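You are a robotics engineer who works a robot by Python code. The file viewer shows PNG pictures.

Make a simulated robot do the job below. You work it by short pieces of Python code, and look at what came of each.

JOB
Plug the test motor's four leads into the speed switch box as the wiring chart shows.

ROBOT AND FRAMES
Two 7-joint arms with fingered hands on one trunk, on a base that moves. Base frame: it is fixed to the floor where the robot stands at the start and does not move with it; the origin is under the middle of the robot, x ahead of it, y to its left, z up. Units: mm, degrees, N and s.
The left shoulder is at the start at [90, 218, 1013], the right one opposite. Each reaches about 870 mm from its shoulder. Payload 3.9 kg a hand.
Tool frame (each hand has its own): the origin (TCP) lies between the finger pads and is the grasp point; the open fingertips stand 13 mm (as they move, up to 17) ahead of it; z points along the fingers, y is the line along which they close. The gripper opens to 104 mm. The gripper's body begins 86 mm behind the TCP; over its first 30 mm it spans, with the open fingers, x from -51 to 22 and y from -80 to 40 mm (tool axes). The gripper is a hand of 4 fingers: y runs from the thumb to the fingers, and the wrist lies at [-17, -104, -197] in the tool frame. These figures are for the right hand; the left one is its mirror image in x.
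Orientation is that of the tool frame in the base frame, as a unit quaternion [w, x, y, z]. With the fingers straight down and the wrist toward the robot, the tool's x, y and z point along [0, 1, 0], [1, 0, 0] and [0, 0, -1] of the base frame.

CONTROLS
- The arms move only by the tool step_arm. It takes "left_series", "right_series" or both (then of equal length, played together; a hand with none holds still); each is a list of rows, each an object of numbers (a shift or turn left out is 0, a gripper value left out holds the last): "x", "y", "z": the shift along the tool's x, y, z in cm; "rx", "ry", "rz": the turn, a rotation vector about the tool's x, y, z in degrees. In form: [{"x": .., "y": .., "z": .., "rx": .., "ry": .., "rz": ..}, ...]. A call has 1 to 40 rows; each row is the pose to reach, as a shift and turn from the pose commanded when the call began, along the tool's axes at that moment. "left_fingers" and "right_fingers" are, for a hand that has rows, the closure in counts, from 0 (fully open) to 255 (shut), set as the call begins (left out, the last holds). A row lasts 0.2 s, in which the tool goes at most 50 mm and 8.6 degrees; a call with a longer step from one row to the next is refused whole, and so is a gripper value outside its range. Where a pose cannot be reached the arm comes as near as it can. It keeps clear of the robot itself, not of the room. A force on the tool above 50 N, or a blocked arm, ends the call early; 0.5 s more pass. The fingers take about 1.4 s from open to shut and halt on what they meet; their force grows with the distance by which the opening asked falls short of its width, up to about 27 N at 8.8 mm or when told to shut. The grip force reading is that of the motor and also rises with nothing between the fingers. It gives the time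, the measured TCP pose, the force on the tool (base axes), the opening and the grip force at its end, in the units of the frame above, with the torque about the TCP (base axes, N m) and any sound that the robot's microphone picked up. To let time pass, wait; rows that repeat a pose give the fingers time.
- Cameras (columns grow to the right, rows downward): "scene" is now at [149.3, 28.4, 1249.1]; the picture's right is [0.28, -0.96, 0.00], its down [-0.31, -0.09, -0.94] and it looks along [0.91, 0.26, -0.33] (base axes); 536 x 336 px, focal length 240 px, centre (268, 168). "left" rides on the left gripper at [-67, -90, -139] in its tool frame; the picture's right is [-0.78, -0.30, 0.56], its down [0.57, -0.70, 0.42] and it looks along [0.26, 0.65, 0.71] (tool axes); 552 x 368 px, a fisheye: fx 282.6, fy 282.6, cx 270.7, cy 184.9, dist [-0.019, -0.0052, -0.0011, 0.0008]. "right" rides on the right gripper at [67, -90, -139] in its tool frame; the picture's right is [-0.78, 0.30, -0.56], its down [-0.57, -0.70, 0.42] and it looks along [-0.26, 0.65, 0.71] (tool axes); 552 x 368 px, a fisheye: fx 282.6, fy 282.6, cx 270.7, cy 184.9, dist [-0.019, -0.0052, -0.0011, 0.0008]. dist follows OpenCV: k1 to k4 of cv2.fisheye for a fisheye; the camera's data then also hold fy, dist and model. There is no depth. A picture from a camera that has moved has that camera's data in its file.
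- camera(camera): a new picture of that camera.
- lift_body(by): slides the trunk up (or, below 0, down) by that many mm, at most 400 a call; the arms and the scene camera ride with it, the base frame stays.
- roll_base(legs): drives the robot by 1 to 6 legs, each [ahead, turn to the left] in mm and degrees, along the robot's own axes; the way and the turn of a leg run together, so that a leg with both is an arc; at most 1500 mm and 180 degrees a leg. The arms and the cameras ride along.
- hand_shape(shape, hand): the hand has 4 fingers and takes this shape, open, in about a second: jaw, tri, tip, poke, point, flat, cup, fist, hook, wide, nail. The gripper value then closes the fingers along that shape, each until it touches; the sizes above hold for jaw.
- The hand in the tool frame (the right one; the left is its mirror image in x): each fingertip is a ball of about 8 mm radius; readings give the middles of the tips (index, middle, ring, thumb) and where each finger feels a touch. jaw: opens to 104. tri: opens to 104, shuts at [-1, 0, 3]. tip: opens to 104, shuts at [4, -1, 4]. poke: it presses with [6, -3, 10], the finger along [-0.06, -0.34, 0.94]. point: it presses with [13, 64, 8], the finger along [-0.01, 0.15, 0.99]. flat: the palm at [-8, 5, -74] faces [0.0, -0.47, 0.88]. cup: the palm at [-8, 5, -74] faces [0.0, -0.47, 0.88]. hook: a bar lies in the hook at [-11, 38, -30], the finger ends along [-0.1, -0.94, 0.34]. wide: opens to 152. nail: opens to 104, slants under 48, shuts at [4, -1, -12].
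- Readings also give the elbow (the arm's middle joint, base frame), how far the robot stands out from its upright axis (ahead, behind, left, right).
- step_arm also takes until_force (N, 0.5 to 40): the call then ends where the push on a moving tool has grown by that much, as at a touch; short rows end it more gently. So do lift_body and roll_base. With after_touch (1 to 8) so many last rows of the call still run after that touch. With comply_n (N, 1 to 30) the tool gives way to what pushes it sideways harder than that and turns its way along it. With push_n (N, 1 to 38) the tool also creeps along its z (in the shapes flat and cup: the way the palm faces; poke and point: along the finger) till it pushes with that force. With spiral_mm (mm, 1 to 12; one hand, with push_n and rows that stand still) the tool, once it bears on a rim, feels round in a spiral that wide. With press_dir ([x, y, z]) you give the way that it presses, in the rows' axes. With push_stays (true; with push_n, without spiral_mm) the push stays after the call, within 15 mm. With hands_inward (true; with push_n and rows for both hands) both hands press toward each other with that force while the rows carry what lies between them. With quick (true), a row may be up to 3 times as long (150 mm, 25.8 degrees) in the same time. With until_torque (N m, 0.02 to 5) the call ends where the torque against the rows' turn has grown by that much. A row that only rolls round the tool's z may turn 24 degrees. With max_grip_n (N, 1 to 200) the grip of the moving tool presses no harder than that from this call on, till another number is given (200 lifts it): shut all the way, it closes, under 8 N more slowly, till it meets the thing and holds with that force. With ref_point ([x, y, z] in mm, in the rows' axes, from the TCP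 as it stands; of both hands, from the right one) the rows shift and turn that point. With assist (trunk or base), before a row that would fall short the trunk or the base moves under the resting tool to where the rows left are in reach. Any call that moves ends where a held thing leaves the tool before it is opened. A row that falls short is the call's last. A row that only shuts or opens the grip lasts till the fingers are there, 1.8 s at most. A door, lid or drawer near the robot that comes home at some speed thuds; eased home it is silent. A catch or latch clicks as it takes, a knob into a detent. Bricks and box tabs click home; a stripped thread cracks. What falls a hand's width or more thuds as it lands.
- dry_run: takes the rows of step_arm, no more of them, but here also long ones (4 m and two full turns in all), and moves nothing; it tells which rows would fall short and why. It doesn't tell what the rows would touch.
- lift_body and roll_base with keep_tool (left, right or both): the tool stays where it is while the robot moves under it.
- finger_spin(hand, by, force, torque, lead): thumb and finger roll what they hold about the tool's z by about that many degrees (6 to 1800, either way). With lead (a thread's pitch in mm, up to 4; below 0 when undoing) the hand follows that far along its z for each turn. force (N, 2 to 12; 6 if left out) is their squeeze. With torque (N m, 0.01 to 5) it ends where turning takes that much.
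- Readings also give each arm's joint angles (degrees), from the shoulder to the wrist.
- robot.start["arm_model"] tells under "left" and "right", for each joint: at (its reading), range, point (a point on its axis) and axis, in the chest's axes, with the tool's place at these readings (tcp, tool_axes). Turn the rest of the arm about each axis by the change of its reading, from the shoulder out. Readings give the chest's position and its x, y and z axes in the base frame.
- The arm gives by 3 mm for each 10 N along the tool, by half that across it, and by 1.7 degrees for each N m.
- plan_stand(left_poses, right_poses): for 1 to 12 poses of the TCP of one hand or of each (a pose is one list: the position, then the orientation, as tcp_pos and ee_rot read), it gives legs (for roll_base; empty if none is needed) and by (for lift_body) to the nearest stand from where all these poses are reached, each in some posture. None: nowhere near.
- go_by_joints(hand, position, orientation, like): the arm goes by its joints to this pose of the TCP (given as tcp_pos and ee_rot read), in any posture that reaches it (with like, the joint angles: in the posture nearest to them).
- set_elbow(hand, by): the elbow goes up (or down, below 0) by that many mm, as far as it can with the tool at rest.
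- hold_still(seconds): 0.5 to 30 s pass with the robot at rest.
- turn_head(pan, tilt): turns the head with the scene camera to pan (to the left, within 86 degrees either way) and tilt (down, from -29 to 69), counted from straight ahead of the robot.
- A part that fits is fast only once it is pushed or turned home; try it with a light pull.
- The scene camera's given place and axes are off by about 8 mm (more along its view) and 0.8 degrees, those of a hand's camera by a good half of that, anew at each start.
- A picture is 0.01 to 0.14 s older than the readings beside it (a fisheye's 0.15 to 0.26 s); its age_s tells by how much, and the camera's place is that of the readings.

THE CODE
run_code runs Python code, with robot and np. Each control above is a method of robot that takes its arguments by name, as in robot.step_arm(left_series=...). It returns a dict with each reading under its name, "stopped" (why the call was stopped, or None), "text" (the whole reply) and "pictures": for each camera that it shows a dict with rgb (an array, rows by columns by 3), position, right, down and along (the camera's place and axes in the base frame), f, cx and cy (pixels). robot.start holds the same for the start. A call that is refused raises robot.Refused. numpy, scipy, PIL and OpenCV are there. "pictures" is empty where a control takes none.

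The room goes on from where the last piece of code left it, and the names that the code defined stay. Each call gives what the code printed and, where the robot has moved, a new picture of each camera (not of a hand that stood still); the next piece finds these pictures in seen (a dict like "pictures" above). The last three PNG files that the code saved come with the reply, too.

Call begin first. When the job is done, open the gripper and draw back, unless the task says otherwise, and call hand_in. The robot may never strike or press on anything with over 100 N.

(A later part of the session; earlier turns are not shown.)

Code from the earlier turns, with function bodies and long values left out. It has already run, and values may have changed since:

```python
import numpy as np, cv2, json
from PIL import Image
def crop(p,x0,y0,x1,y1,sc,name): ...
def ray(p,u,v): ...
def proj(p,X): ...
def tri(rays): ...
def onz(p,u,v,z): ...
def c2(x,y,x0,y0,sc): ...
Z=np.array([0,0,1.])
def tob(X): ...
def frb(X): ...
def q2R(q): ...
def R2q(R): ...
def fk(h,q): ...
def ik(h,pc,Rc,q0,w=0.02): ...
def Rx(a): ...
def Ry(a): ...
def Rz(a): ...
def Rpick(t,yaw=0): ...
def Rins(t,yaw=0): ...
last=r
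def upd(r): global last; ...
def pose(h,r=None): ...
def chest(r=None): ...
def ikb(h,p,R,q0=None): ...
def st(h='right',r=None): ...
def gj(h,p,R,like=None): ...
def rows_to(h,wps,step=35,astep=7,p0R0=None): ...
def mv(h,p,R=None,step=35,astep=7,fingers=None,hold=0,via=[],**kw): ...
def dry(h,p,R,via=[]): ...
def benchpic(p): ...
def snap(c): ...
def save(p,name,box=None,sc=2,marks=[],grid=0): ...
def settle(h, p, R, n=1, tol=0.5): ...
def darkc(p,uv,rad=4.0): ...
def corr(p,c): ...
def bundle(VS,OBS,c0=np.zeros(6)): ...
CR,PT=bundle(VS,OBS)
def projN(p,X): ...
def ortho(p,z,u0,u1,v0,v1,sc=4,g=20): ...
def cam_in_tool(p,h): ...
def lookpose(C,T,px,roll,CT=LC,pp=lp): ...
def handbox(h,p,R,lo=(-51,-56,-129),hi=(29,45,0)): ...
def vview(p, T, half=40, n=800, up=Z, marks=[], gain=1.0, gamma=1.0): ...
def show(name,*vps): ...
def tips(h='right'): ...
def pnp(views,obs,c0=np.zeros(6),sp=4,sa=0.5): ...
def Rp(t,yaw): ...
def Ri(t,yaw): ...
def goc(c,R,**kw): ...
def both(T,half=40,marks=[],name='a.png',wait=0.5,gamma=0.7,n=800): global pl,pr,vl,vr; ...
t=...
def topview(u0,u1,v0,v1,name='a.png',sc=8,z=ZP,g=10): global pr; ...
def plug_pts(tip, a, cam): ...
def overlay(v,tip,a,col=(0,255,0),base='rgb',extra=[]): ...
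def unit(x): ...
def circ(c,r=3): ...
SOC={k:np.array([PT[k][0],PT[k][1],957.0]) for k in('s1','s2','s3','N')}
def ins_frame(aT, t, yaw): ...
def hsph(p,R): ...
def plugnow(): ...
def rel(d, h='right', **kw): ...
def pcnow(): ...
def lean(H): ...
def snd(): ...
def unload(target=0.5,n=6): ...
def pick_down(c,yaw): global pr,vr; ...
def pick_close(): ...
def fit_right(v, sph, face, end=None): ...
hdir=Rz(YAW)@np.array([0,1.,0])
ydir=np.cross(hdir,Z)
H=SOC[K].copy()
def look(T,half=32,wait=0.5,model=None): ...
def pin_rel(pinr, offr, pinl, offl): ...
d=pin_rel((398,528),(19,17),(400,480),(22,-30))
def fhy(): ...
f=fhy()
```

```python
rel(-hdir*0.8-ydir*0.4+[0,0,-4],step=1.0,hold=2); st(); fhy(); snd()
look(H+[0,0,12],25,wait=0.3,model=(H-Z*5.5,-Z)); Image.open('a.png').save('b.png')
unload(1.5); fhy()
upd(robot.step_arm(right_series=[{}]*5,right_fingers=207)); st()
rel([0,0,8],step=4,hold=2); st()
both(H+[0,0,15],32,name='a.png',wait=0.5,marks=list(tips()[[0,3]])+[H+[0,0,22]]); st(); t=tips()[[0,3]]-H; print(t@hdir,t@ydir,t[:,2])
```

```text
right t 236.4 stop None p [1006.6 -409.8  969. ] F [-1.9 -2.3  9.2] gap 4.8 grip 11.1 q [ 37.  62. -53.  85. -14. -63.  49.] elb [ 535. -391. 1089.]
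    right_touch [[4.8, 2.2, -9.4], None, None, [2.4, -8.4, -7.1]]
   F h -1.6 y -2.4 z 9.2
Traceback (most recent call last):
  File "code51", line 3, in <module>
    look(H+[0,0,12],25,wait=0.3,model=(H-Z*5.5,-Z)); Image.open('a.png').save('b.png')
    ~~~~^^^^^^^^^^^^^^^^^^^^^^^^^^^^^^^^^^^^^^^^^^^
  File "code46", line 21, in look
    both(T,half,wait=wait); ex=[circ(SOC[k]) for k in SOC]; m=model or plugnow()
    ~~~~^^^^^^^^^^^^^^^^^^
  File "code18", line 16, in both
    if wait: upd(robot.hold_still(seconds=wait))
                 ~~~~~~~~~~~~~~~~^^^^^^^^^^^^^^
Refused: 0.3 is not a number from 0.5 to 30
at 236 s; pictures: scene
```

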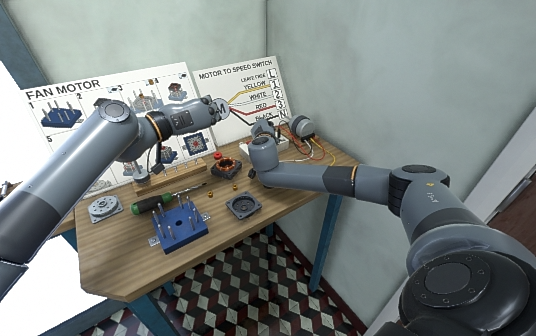

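```python
look(H+[0,0,12],25,wait=0,model=(H-Z*5.5,-Z)); Image.open('a.png').save('b.png')
unload(1.5); fhy()
upd(robot.step_arm(right_series=[{}]*5,right_fingers=207)); st()
rel([0,0,8],step=4,hold=2); st()
both(H+[0,0,15],32,name='a.png',wait=0.5,marks=list(tips()[[0,3]])+[H+[0,0,22]]); st(); t=tips()[[0,3]]-H; print(t@hdir,t@ydir,t[:,2])
```

```text
right t 237.5 stop None p [1005.  -409.3  969.5] F [-0.9 -1.8  3.6] gap 4.6 grip 11.3 q [ 37.  63. -53.  86. -13. -64.  49.] elb [ 534. -389. 1094.]
    right_touch [[4.1, 2.7, -8.5], None, None, [3.0, -7.8, -7.9]]
right t 238.2 stop None p [1004.7 -409.7  969.8] F [-0.8 -1.2  1.7] gap 4.6 grip 10.7 q [ 37.  63. -53.  86. -13. -64.  49.] elb [ 533. -392. 1093.]
    right_touch [[5.1, 2.6, -9.9], None, None, [3.1, -7.9, -8.3]]
   F h -1.0 y -1.1 z 1.7
right t 240.2 stop None p [1005.4 -409.5  969.9] F [-0.1 -0.1  0.5] gap 20.5 grip 0.0 q [ 37.  63. -53.  86. -13. -64.  49.] elb [ 533. -392. 1093.]
right t 241.1 stop None p [1006.3 -408.4  978.5] F [-0.3 -0.1  0.1] gap 20.5 grip 0.1 q [ 37.  63. -52.  87. -12. -64.  48.] elb [ 533. -393. 1096.]
right t 241.6 stop None p [1006.3 -408.4  978.6] F [ 0.3 -0.1 -0.3] gap 20.5 grip 0.0 q [ 37.  63. -52.  87. -12. -64.  48.] elb [ 533. -393. 1096.]
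[3.  6.7] [ 19.4 -17.6] [26.4 21.1]
at 242 s; pictures: scene, right, b.png, a.png
```

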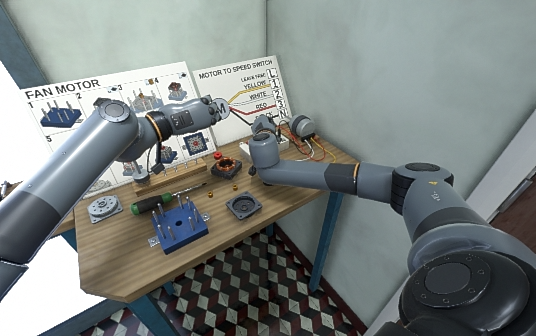

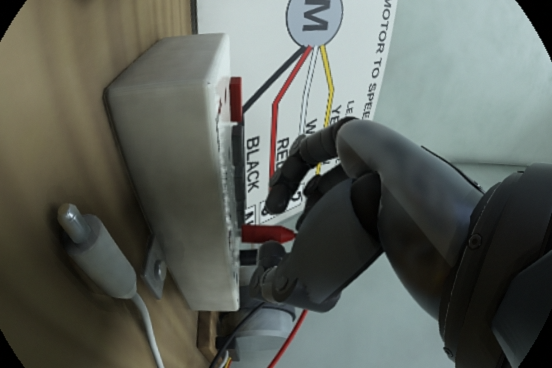

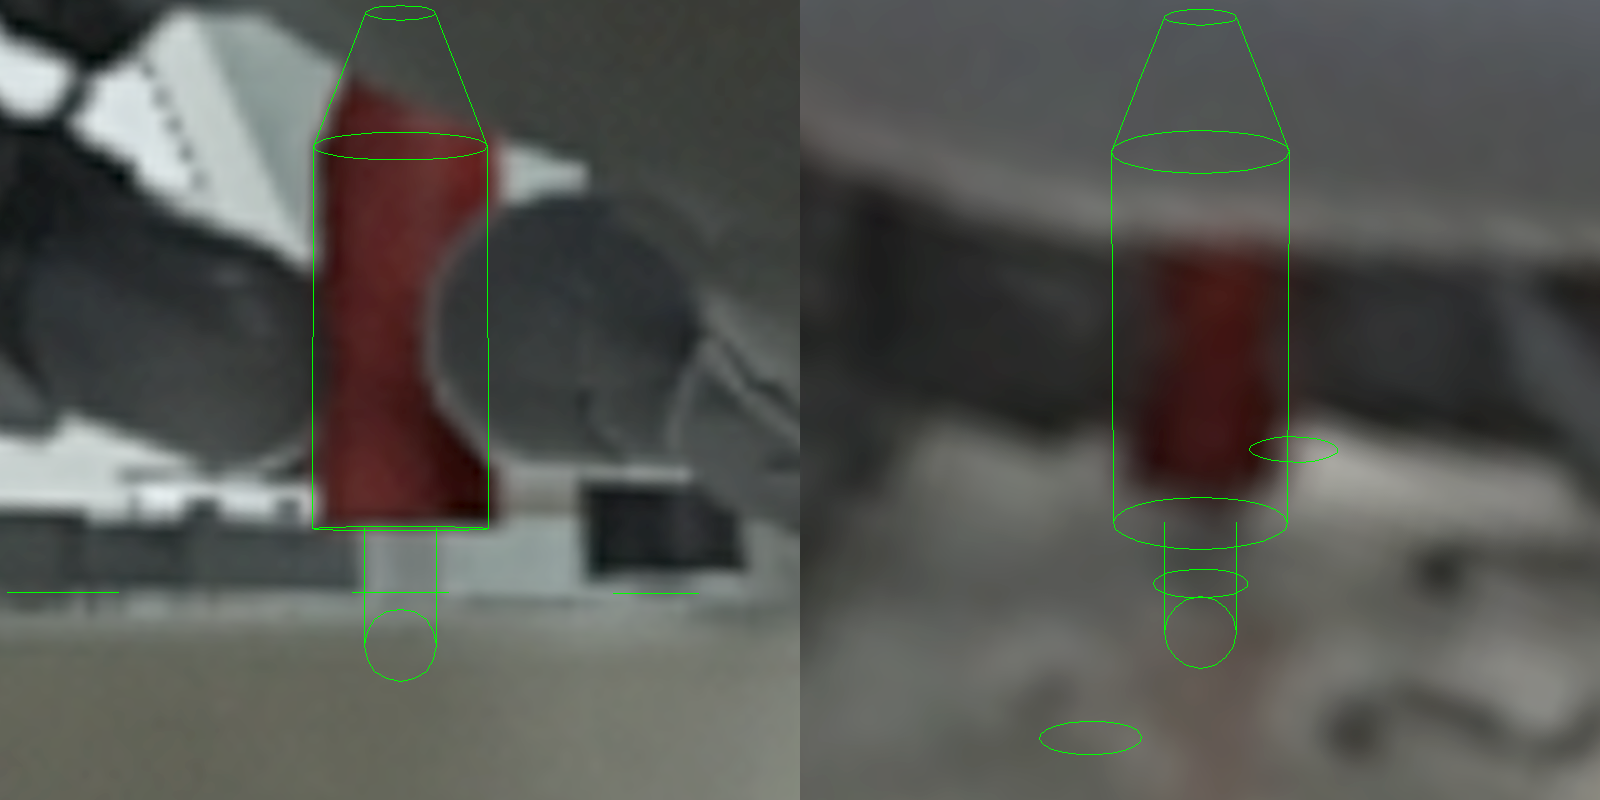

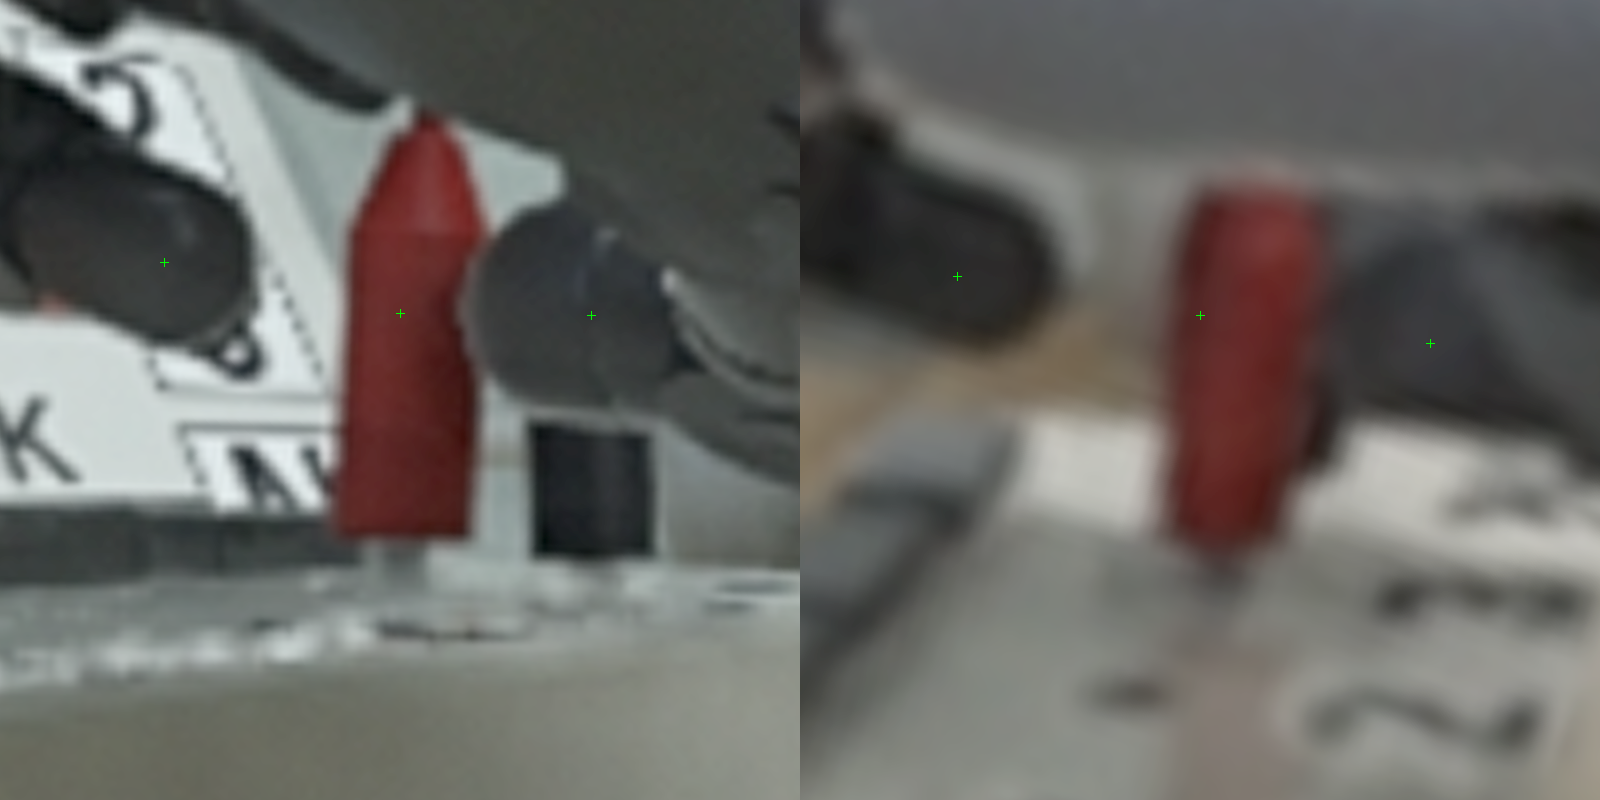

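```python
def regrip(ht=0.0,yt=1.0,zt=22.5):
    for i in range(2):
        t=tips()[[0,3]].mean(0)-H; d=hdir*(ht-t@hdir)+ydir*(yt-t@ydir)+Z*(zt-t[2])
        if np.linalg.norm(d)<1.0: break
        rel(d,step=2,hold=2)
    t=tips()[[0,3]].mean(0)-H; print('tips mid',t@hdir,t@ydir,t[2])
    upd(robot.step_arm(right_series=[{}]*7,right_fingers=255,max_grip_n=22)); st(); fhy()
def push_home(fmax=17):
    snapped=False
    for i in range(12):
        f=tob(last['right_mean force'])
        if f[2]>fmax or (snapped and f[2]>14): break
        rel([np.clip(f[0]*0.4,-.8,.8),np.clip(f[1]*0.4,-.8,.8),-3 if f[2]<8 else -2],step=1,hold=2); st(); snd()
        if 'snap' in last['text']: snapped=True
    return snapped
regrip()
both(H+[0,0,15],32,name='b.png',wait=0)
t=[x for x in last['right_touch'] if x is not None]
if len(t)==2 and abs(np.mean(t,0)[2]+12.5)<2.5:
    print('snapped',push_home())
    both(H+[0,0,15],32,name='a.png',wait=0.5)
```

```text
tips mid 0.6852473894614417 1.345024409043192 22.681940800487723
right t 246.5 stop None p [1008.7 -413.   975. ] F [0.1 0.2 0.2] gap 4.6 grip 16.6 q [ 37.  63. -52.  86. -12. -63.  48.] elb [ 533. -394. 1093.]
    right_touch [[6.1, 2.3, -12.1], None, None, [1.9, -8.7, -12.9]]
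   F h 0.2 y 0.2 z 0.2
right t 247.9 stop None p [1008.9 -412.2  975.9] F [1.2 0.7 1.8] gap 4.2 grip 22.1 q [ 37.  63. -52.  85. -12. -63.  48.] elb [ 535. -391. 1097.]
    right_touch [[6.6, 2.2, -12.8], None, None, [1.2, -8.3, -12.5]]
right t 249.2 stop None p [1009.4 -411.3  974. ] F [2.2 0.3 7.1] gap 4.1 grip 22.0 q [ 37.  63. -53.  85. -13. -63.  49.] elb [ 536. -390. 1092.]
    right_touch [[6.4, 1.7, -13.2], None, None, [-0.7, -8.5, -13.5]]
right t 250.5 stop None p [1009.6 -410.9  973.5] F [ 2.6  0.4 10.3] gap 4.1 grip 22.0 q [ 37.  62. -53.  85. -13. -63.  49.] elb [ 536. -390. 1092.]
    right_touch [[7.1, 2.5, -12.5], None, None, [1.2, -7.1, -13.8]]
right t 251.6 stop None p [1009.7 -410.8  970.6] F [-0.1 -0.1  9.5] gap 4.1 grip 21.7 q [ 37.  62. -53.  84. -13. -63.  49.] elb [ 539. -390. 1090.]
    right_touch [[5.9, 2.2, -12.8], None, None, [0.3, -7.9, -13.6]]
SOUND heard: snap
right t 252.7 stop None p [1009.3 -410.7  970.1] F [-0.5 -0.7 10.5] gap 4.1 grip 22.3 q [ 37.  62. -53.  84. -13. -63.  49.] elb [ 539. -390. 1090.]
    right_touch [[6.4, 2.1, -12.7], None, None, [0.5, -7.9, -13.9]]
right t 253.8 stop None p [1008.2 -411.5  969.7] F [-0.8 -0.8 13.1] gap 4.5 grip 21.0 q [ 37.  62. -53.  84. -14. -63.  49.] elb [ 536. -391. 1092.]
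    right_touch [[6.4, 2.2, -14.1], None, None, [1.0, -9.2, -14.2]]
right t 254.9 stop None p [1008.  -411.7  969.5] F [-0.2 -0.5 14.1] gap 4.6 grip 22.1 q [ 37.  62. -53.  84. -14. -62.  49.] elb [ 536. -390. 1086.]
    right_touch [[6.4, 2.2, -13.2], None, None, [1.1, -9.2, -13.9]]
snapped True
at 255 s; pictures: scene, right, b.png, a.png
```

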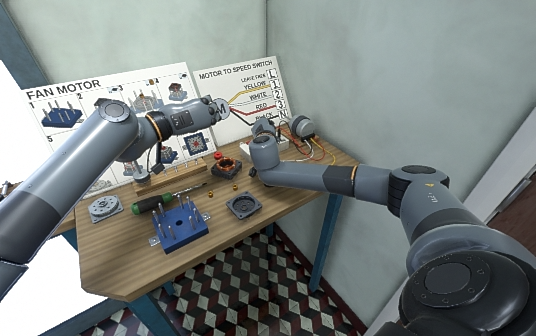

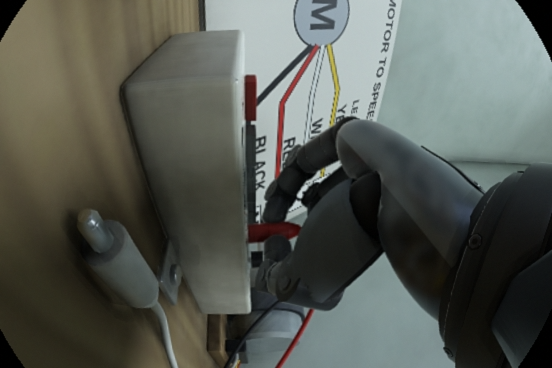

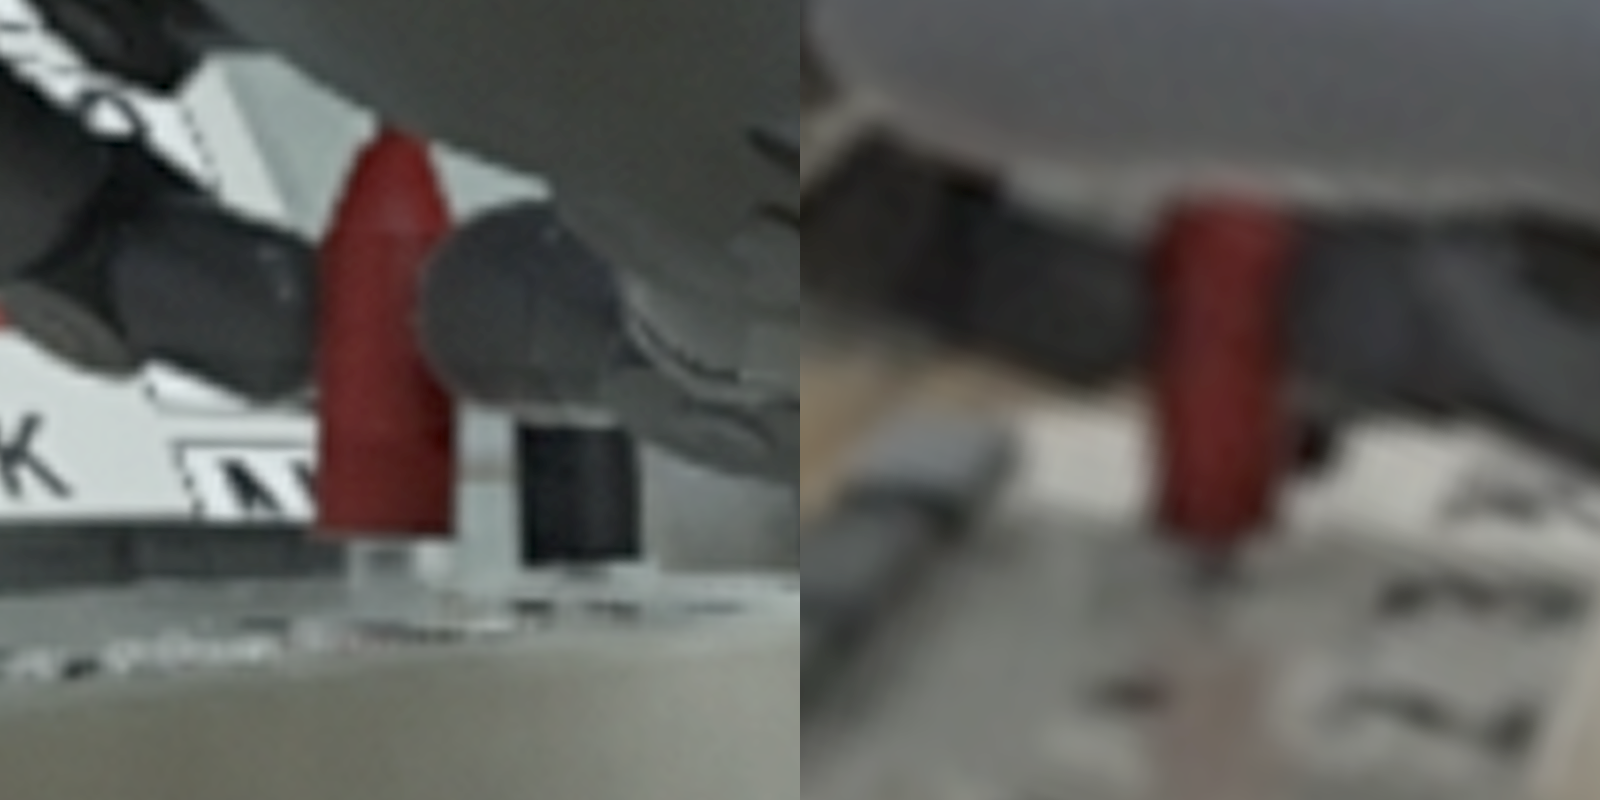

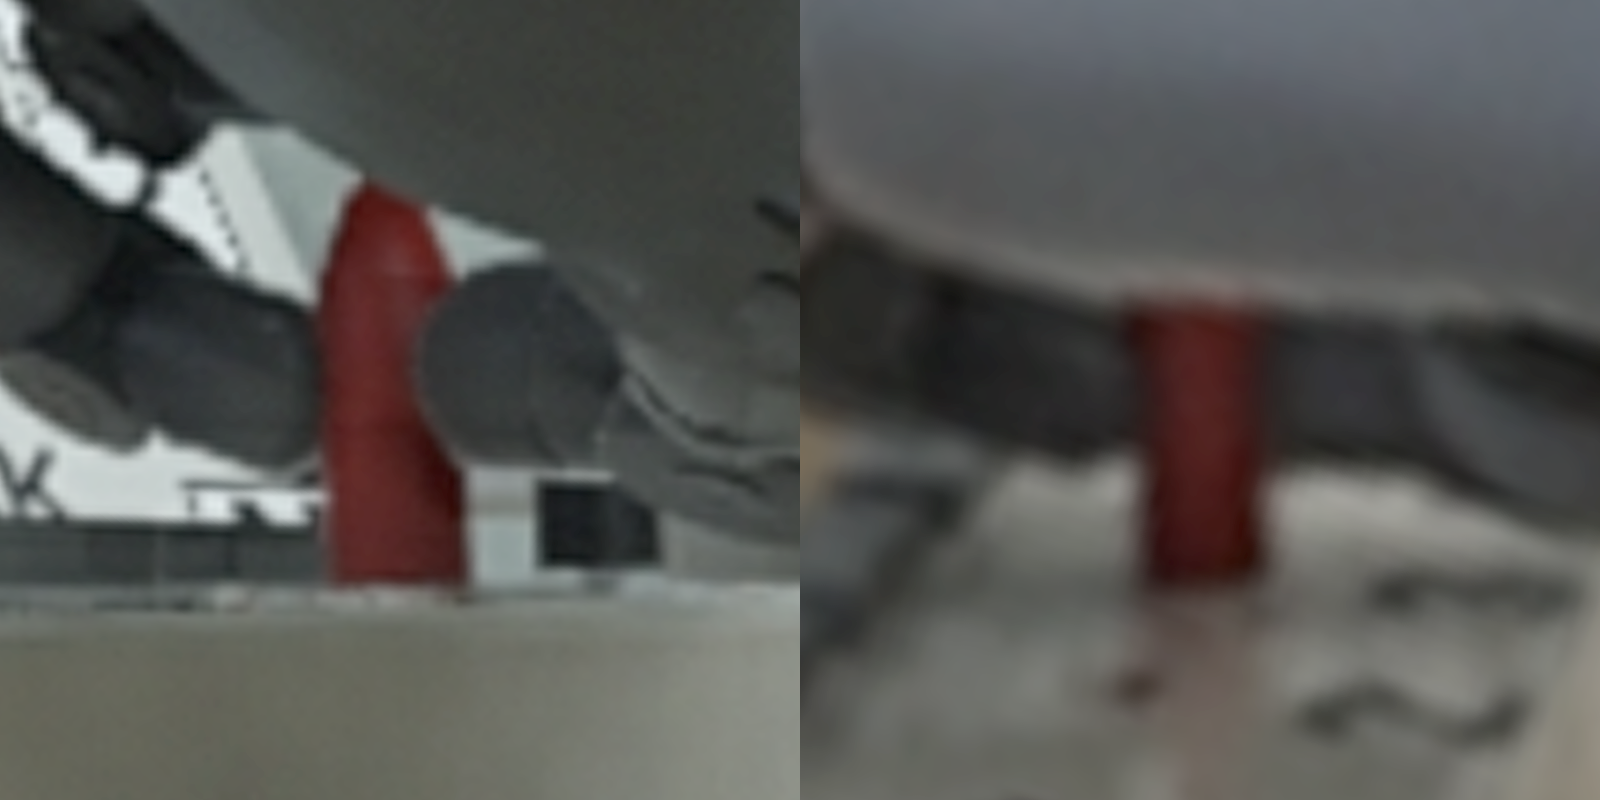

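```python
unload(1.5); fhy()
upd(robot.step_arm(right_series=[{}]*5,right_fingers=205)); st()
rel([hdir*6+[0,0,1]],step=4,hold=2); st()
both(H+[0,-12,10],30,name='a.png',wait=0.5)
rel([hdir*10+[0,0,3],hdir*28+[0,0,25],hdir*45+[0,0,50]],step=8,hold=1); st()
both(H+[0,-12,15],45,name='b.png',wait=0.7)
```

```text
right t 256.9 stop None p [1008.3 -412.8  970.7] F [-1.2  0.   6.4] gap 4.7 grip 22.2 q [ 37.  62. -52.  85. -13. -63.  49.] elb [ 536. -388. 1092.]
    right_touch [[5.3, 2.2, -12.5], None, None, [1.8, -8.5, -13.1]]
right t 257.8 stop None p [1007.9 -413.2  971.2] F [-0.5  0.   1.9] gap 4.7 grip 22.5 q [ 37.  62. -52.  85. -13. -63.  48.] elb [ 536. -392. 1091.]
    right_touch [[5.4, 2.4, -12.9], None, None, [1.4, -9.8, -13.2]]
   F h 0.2 y -0.4 z 1.9
right t 259.8 stop None p [1008.2 -412.8  971.2] F [-0.4  0.   0.5] gap 21.7 grip 0.1 q [ 37.  62. -52.  85. -13. -63.  48.] elb [ 536. -392. 1091.]
right t 260.7 stop None p [1007.  -406.3  971.2] F [-0.1 -0.3 -0.4] gap 21.9 grip 0.2 q [ 37.  62. -52.  86. -13. -64.  48.] elb [ 534. -388. 1089.]
right t 263.6 stop None p [ 995.1 -362.9 1022. ] F [-0.7  0.7  0.7] gap 21.9 grip 0.0 q [ 39.  63. -51.  96.  -9. -73.  42.] elb [ 539. -391. 1105.]
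at 264 s; pictures: scene, right, a.png, b.png
```

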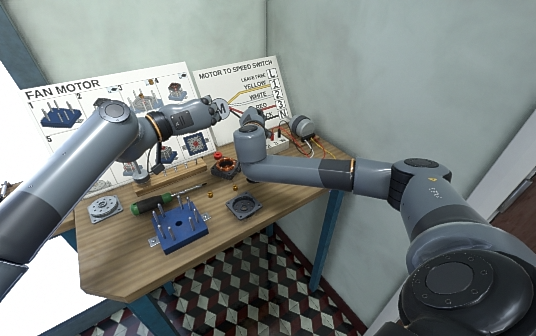

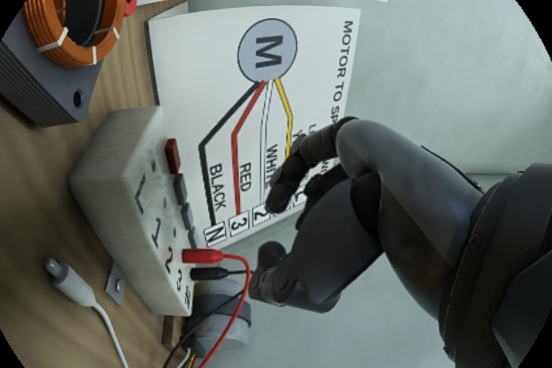

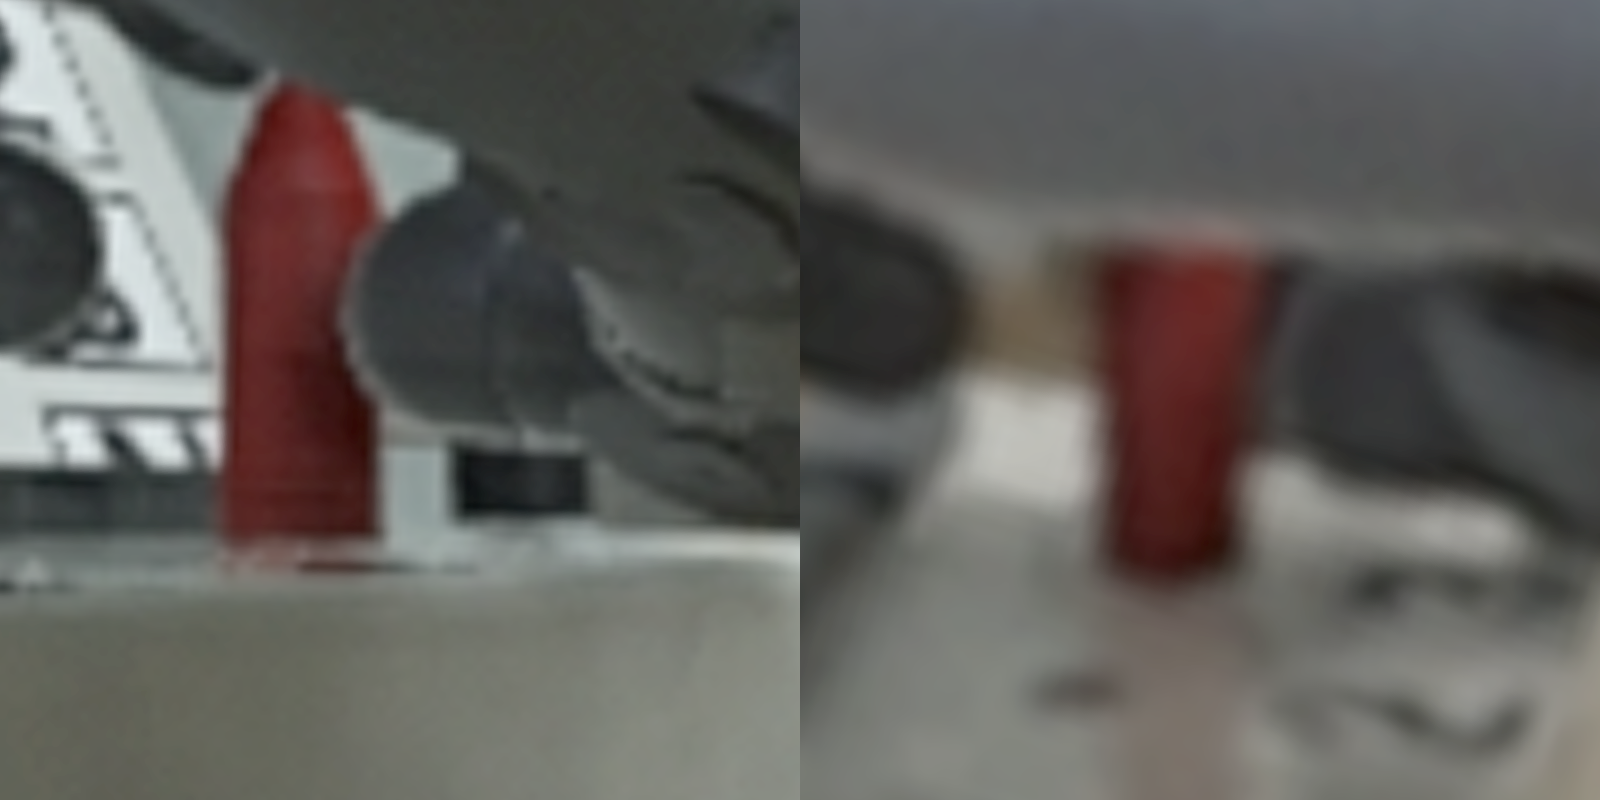

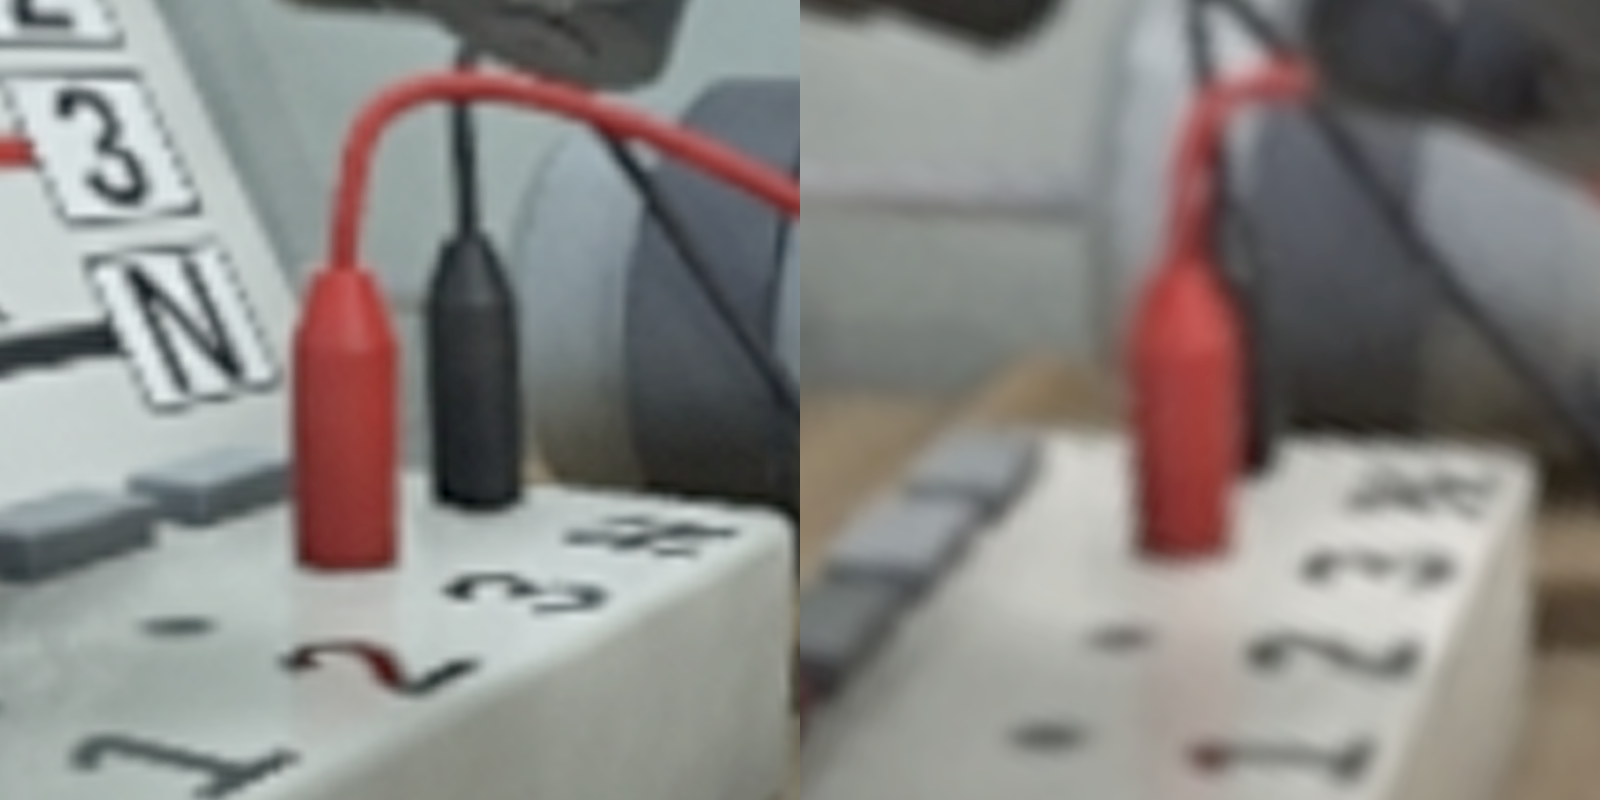

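```python
def height_on(v,uv,c):
    o,d=ray(v,*uv); t=((c[:2]-o[:2])@d[:2])/(d[:2]@d[:2]); return (o+t*d)[2]
vv=vview(corr(pr,CR),H+[0,-12,17],24,1000,gamma=0.7)
for k in('s3','N'): 
    overlay(vv,SOC[k]-Z*9.5,-Z,base='img' if k=='N' else 'rgb',extra=[circ(SOC['s2'])])
show('a.png',vv)
```

```text
at 264 s; pictures: a.png
```

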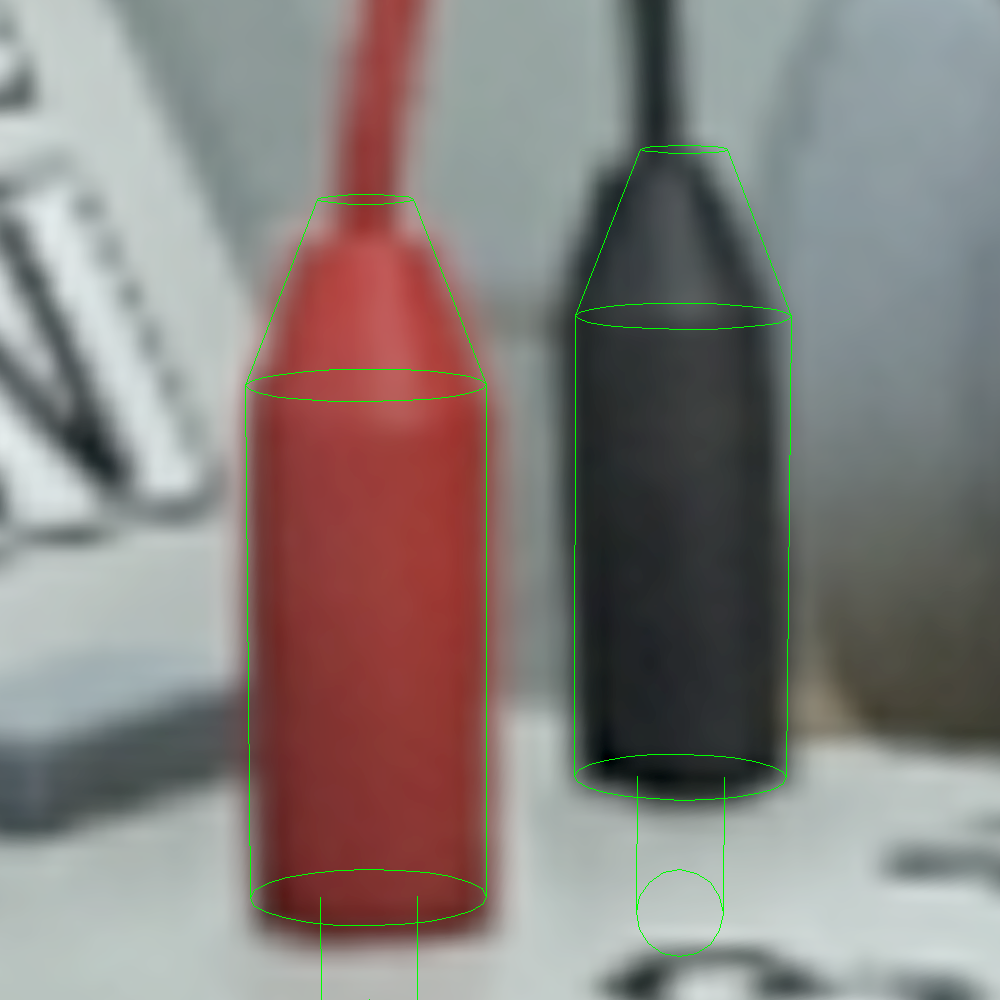

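```python
def tipsmid(): return tips()[[0,3]].mean(0)
a0=SOC['s3']+hdir*18+ydir*1+Z*24
rel([a0+Z*12+hdir*10-tipsmid(),a0-tipsmid()],step=10,hold=2); st()
t=tipsmid(); rel([SOC['s3']+ydir*1+Z*23-t,SOC['N']+ydir*1+Z*22-t],step=3,hold=2,until_force=4); st()
H=SOC['N'].copy(); t=tips()[[0,3]]-H; print(t@hdir,t@ydir,t[:,2])
both(H+[0,8,20],36,name='a.png',wait=0.5,marks=list(tips()[[0,3]]))
```

```text
right t 266.0 stop None p [1002.7 -395.7  978.9] F [0.2 0.1 0. ] gap 21.9 grip 0.0 q [ 37.  63. -53.  88. -12. -66.  48.] elb [ 536. -391. 1095.]
right t 270.0 stop None p [1006.6 -442.3  977.6] F [-0.2  0.4  0.5] gap 21.8 grip 0.1 q [ 36.  65. -51.  84. -12. -59.  49.] elb [ 527. -398. 1099.]
[-1.  4.] [ 17.9 -18.2] [24.8 20.8]
at 271 s; pictures: scene, right, a.png
```

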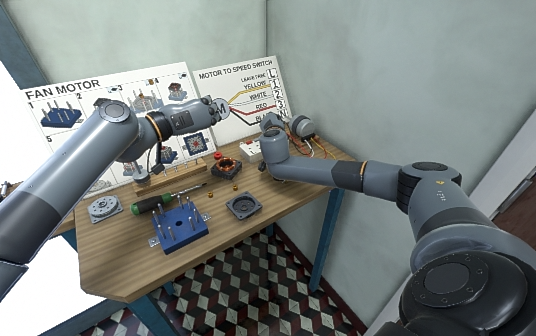

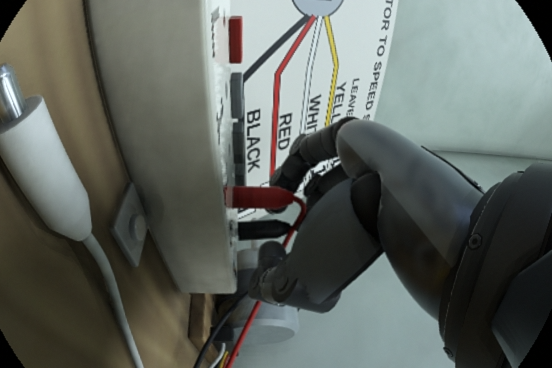

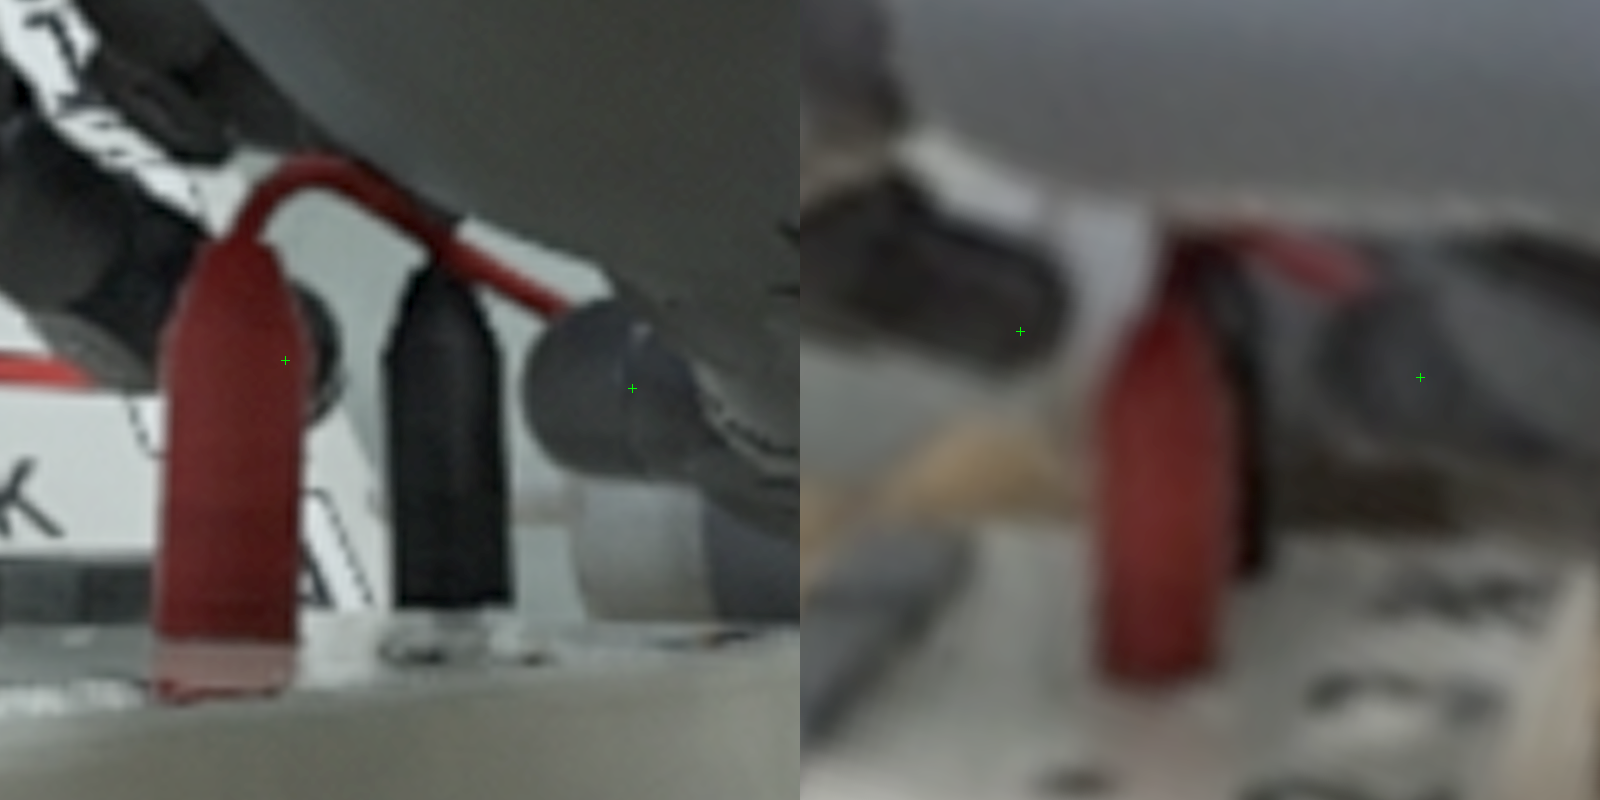

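```python
regrip(ht=0.3,yt=1.2,zt=20.0)
t=[x for x in last['right_touch'] if x is not None]; print(last['right_touch'])
both(H+[0,8,20],36,name='b.png',wait=0)
if last['right_touch'][0] is not None and last['right_touch'][3] is not None and abs((last['right_touch'][0][2]+last['right_touch'][3][2])/2+12.5)<2.5:
    print(push_home(12.5))
    unload(1.5); fhy()
    upd(robot.step_arm(right_series=[{}]*5,right_fingers=205)); st()
    both(H+[0,8,20],36,name='a.png',wait=0.5)
```

```text
tips mid -0.8812755304401901 1.5724219327710276 20.023104808508492
right t 275.1 stop None p [1008.9 -442.6  973.4] F [-0.2  0.4  0.7] gap 4.4 grip 21.7 q [ 36.  65. -51.  83. -13. -59.  49.] elb [ 528. -396. 1102.]
    right_touch [[6.0, 2.7, -11.1], None, None, [1.5, -8.7, -12.6]]
   F h 0.5 y -0.1 z 0.7
[[6.0, 2.7, -11.1], None, None, [1.5, -8.7, -12.6]]
right t 276.4 stop None p [1010.2 -442.3  972. ] F [0.7 0.3 3.7] gap 4.3 grip 21.2 q [ 36.  64. -51.  83. -13. -58.  49.] elb [ 528. -396. 1100.]
    right_touch [[6.3, 2.6, -12.2], None, None, [0.8, -7.7, -13.8]]
right t 277.7 stop None p [1008.1 -442.5  971.8] F [1.5 0.2 7.3] gap 4.3 grip 21.6 q [ 36.  64. -51.  82. -13. -58.  50.] elb [ 527. -397. 1096.]
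    right_touch [[6.1, 3.2, -11.7], None, None, [0.7, -8.0, -14.3]]
right t 279.0 stop None p [1009.4 -442.2  971.1] F [ 1.4 -0.   8.6] gap 4.3 grip 22.3 q [ 37.  65. -53.  82. -13. -58.  51.] elb [ 530. -396. 1099.]
    right_touch [[6.3, 3.0, -11.3], None, None, [0.2, -8.2, -13.9]]
right t 280.1 stop None p [1009.6 -442.6  970.8] F [-0.2  0.4 10.1] gap 4.4 grip 22.2 q [ 37.  65. -53.  82. -13. -58.  51.] elb [ 529. -395. 1098.]
    right_touch [[5.8, 3.1, -12.7], None, None, [-0.1, -7.6, -14.7]]
right t 281.2 stop None p [1009.2 -441.3  969.5] F [ 1.4 -0.3 11.7] gap 4.1 grip 22.8 q [ 36.  64. -53.  82. -13. -58.  51.] elb [ 532. -397. 1098.]
    right_touch [[6.0, 2.6, -13.0], None, None, [0.1, -6.9, -14.0]]
right t 282.3 stop None p [1009.4 -442.2  969.3] F [-0.6 -1.  13.1] gap 4.9 grip 22.1 q [ 37.  64. -53.  82. -13. -58.  51.] elb [ 528. -395. 1097.]
    right_touch [[5.3, 3.6, -12.9], None, None, [-1.3, -6.9, -14.0]]
False
right t 283.8 stop None p [1009.3 -442.5  968.9] F [-1.2  1.4  4.5] gap 4.8 grip 22.1 q [ 36.  65. -53.  82. -13. -58.  50.] elb [ 527. -398. 1100.]
    right_touch [[6.0, 3.2, -12.3], None, None, [-0.7, -7.0, -14.7]]
right t 284.7 stop None p [1009.1 -442.5  969.2] F [-0.9  0.3  2.3] gap 4.0 grip 21.4 q [ 36.  65. -53.  82. -13. -58.  50.] elb [ 528. -398. 1099.]
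    right_touch [[5.6, 2.6, -12.7], None, None, [-1.0, -6.8, -13.7]]
right t 285.4 stop None p [1008.9 -442.6  969.4] F [0.6 1.3 1. ] gap 4.0 grip 22.2 q [ 36.  65. -52.  83. -13. -59.  50.] elb [ 527. -397. 1101.]
    right_touch [[5.1, 3.5, -12.7], None, None, [0.2, -7.2, -14.4]]
   F h 1.1 y 1.0 z 1.0
right t 287.6 stop None p [1008.9 -443.2  969.5] F [-1.1  1.1  0.7] gap 20.5 grip 0.0 q [ 36.  65. -53.  83. -13. -59.  50.] elb [ 527. -397. 1101.]
at 288 s; pictures: scene, right, b.png, a.png
```

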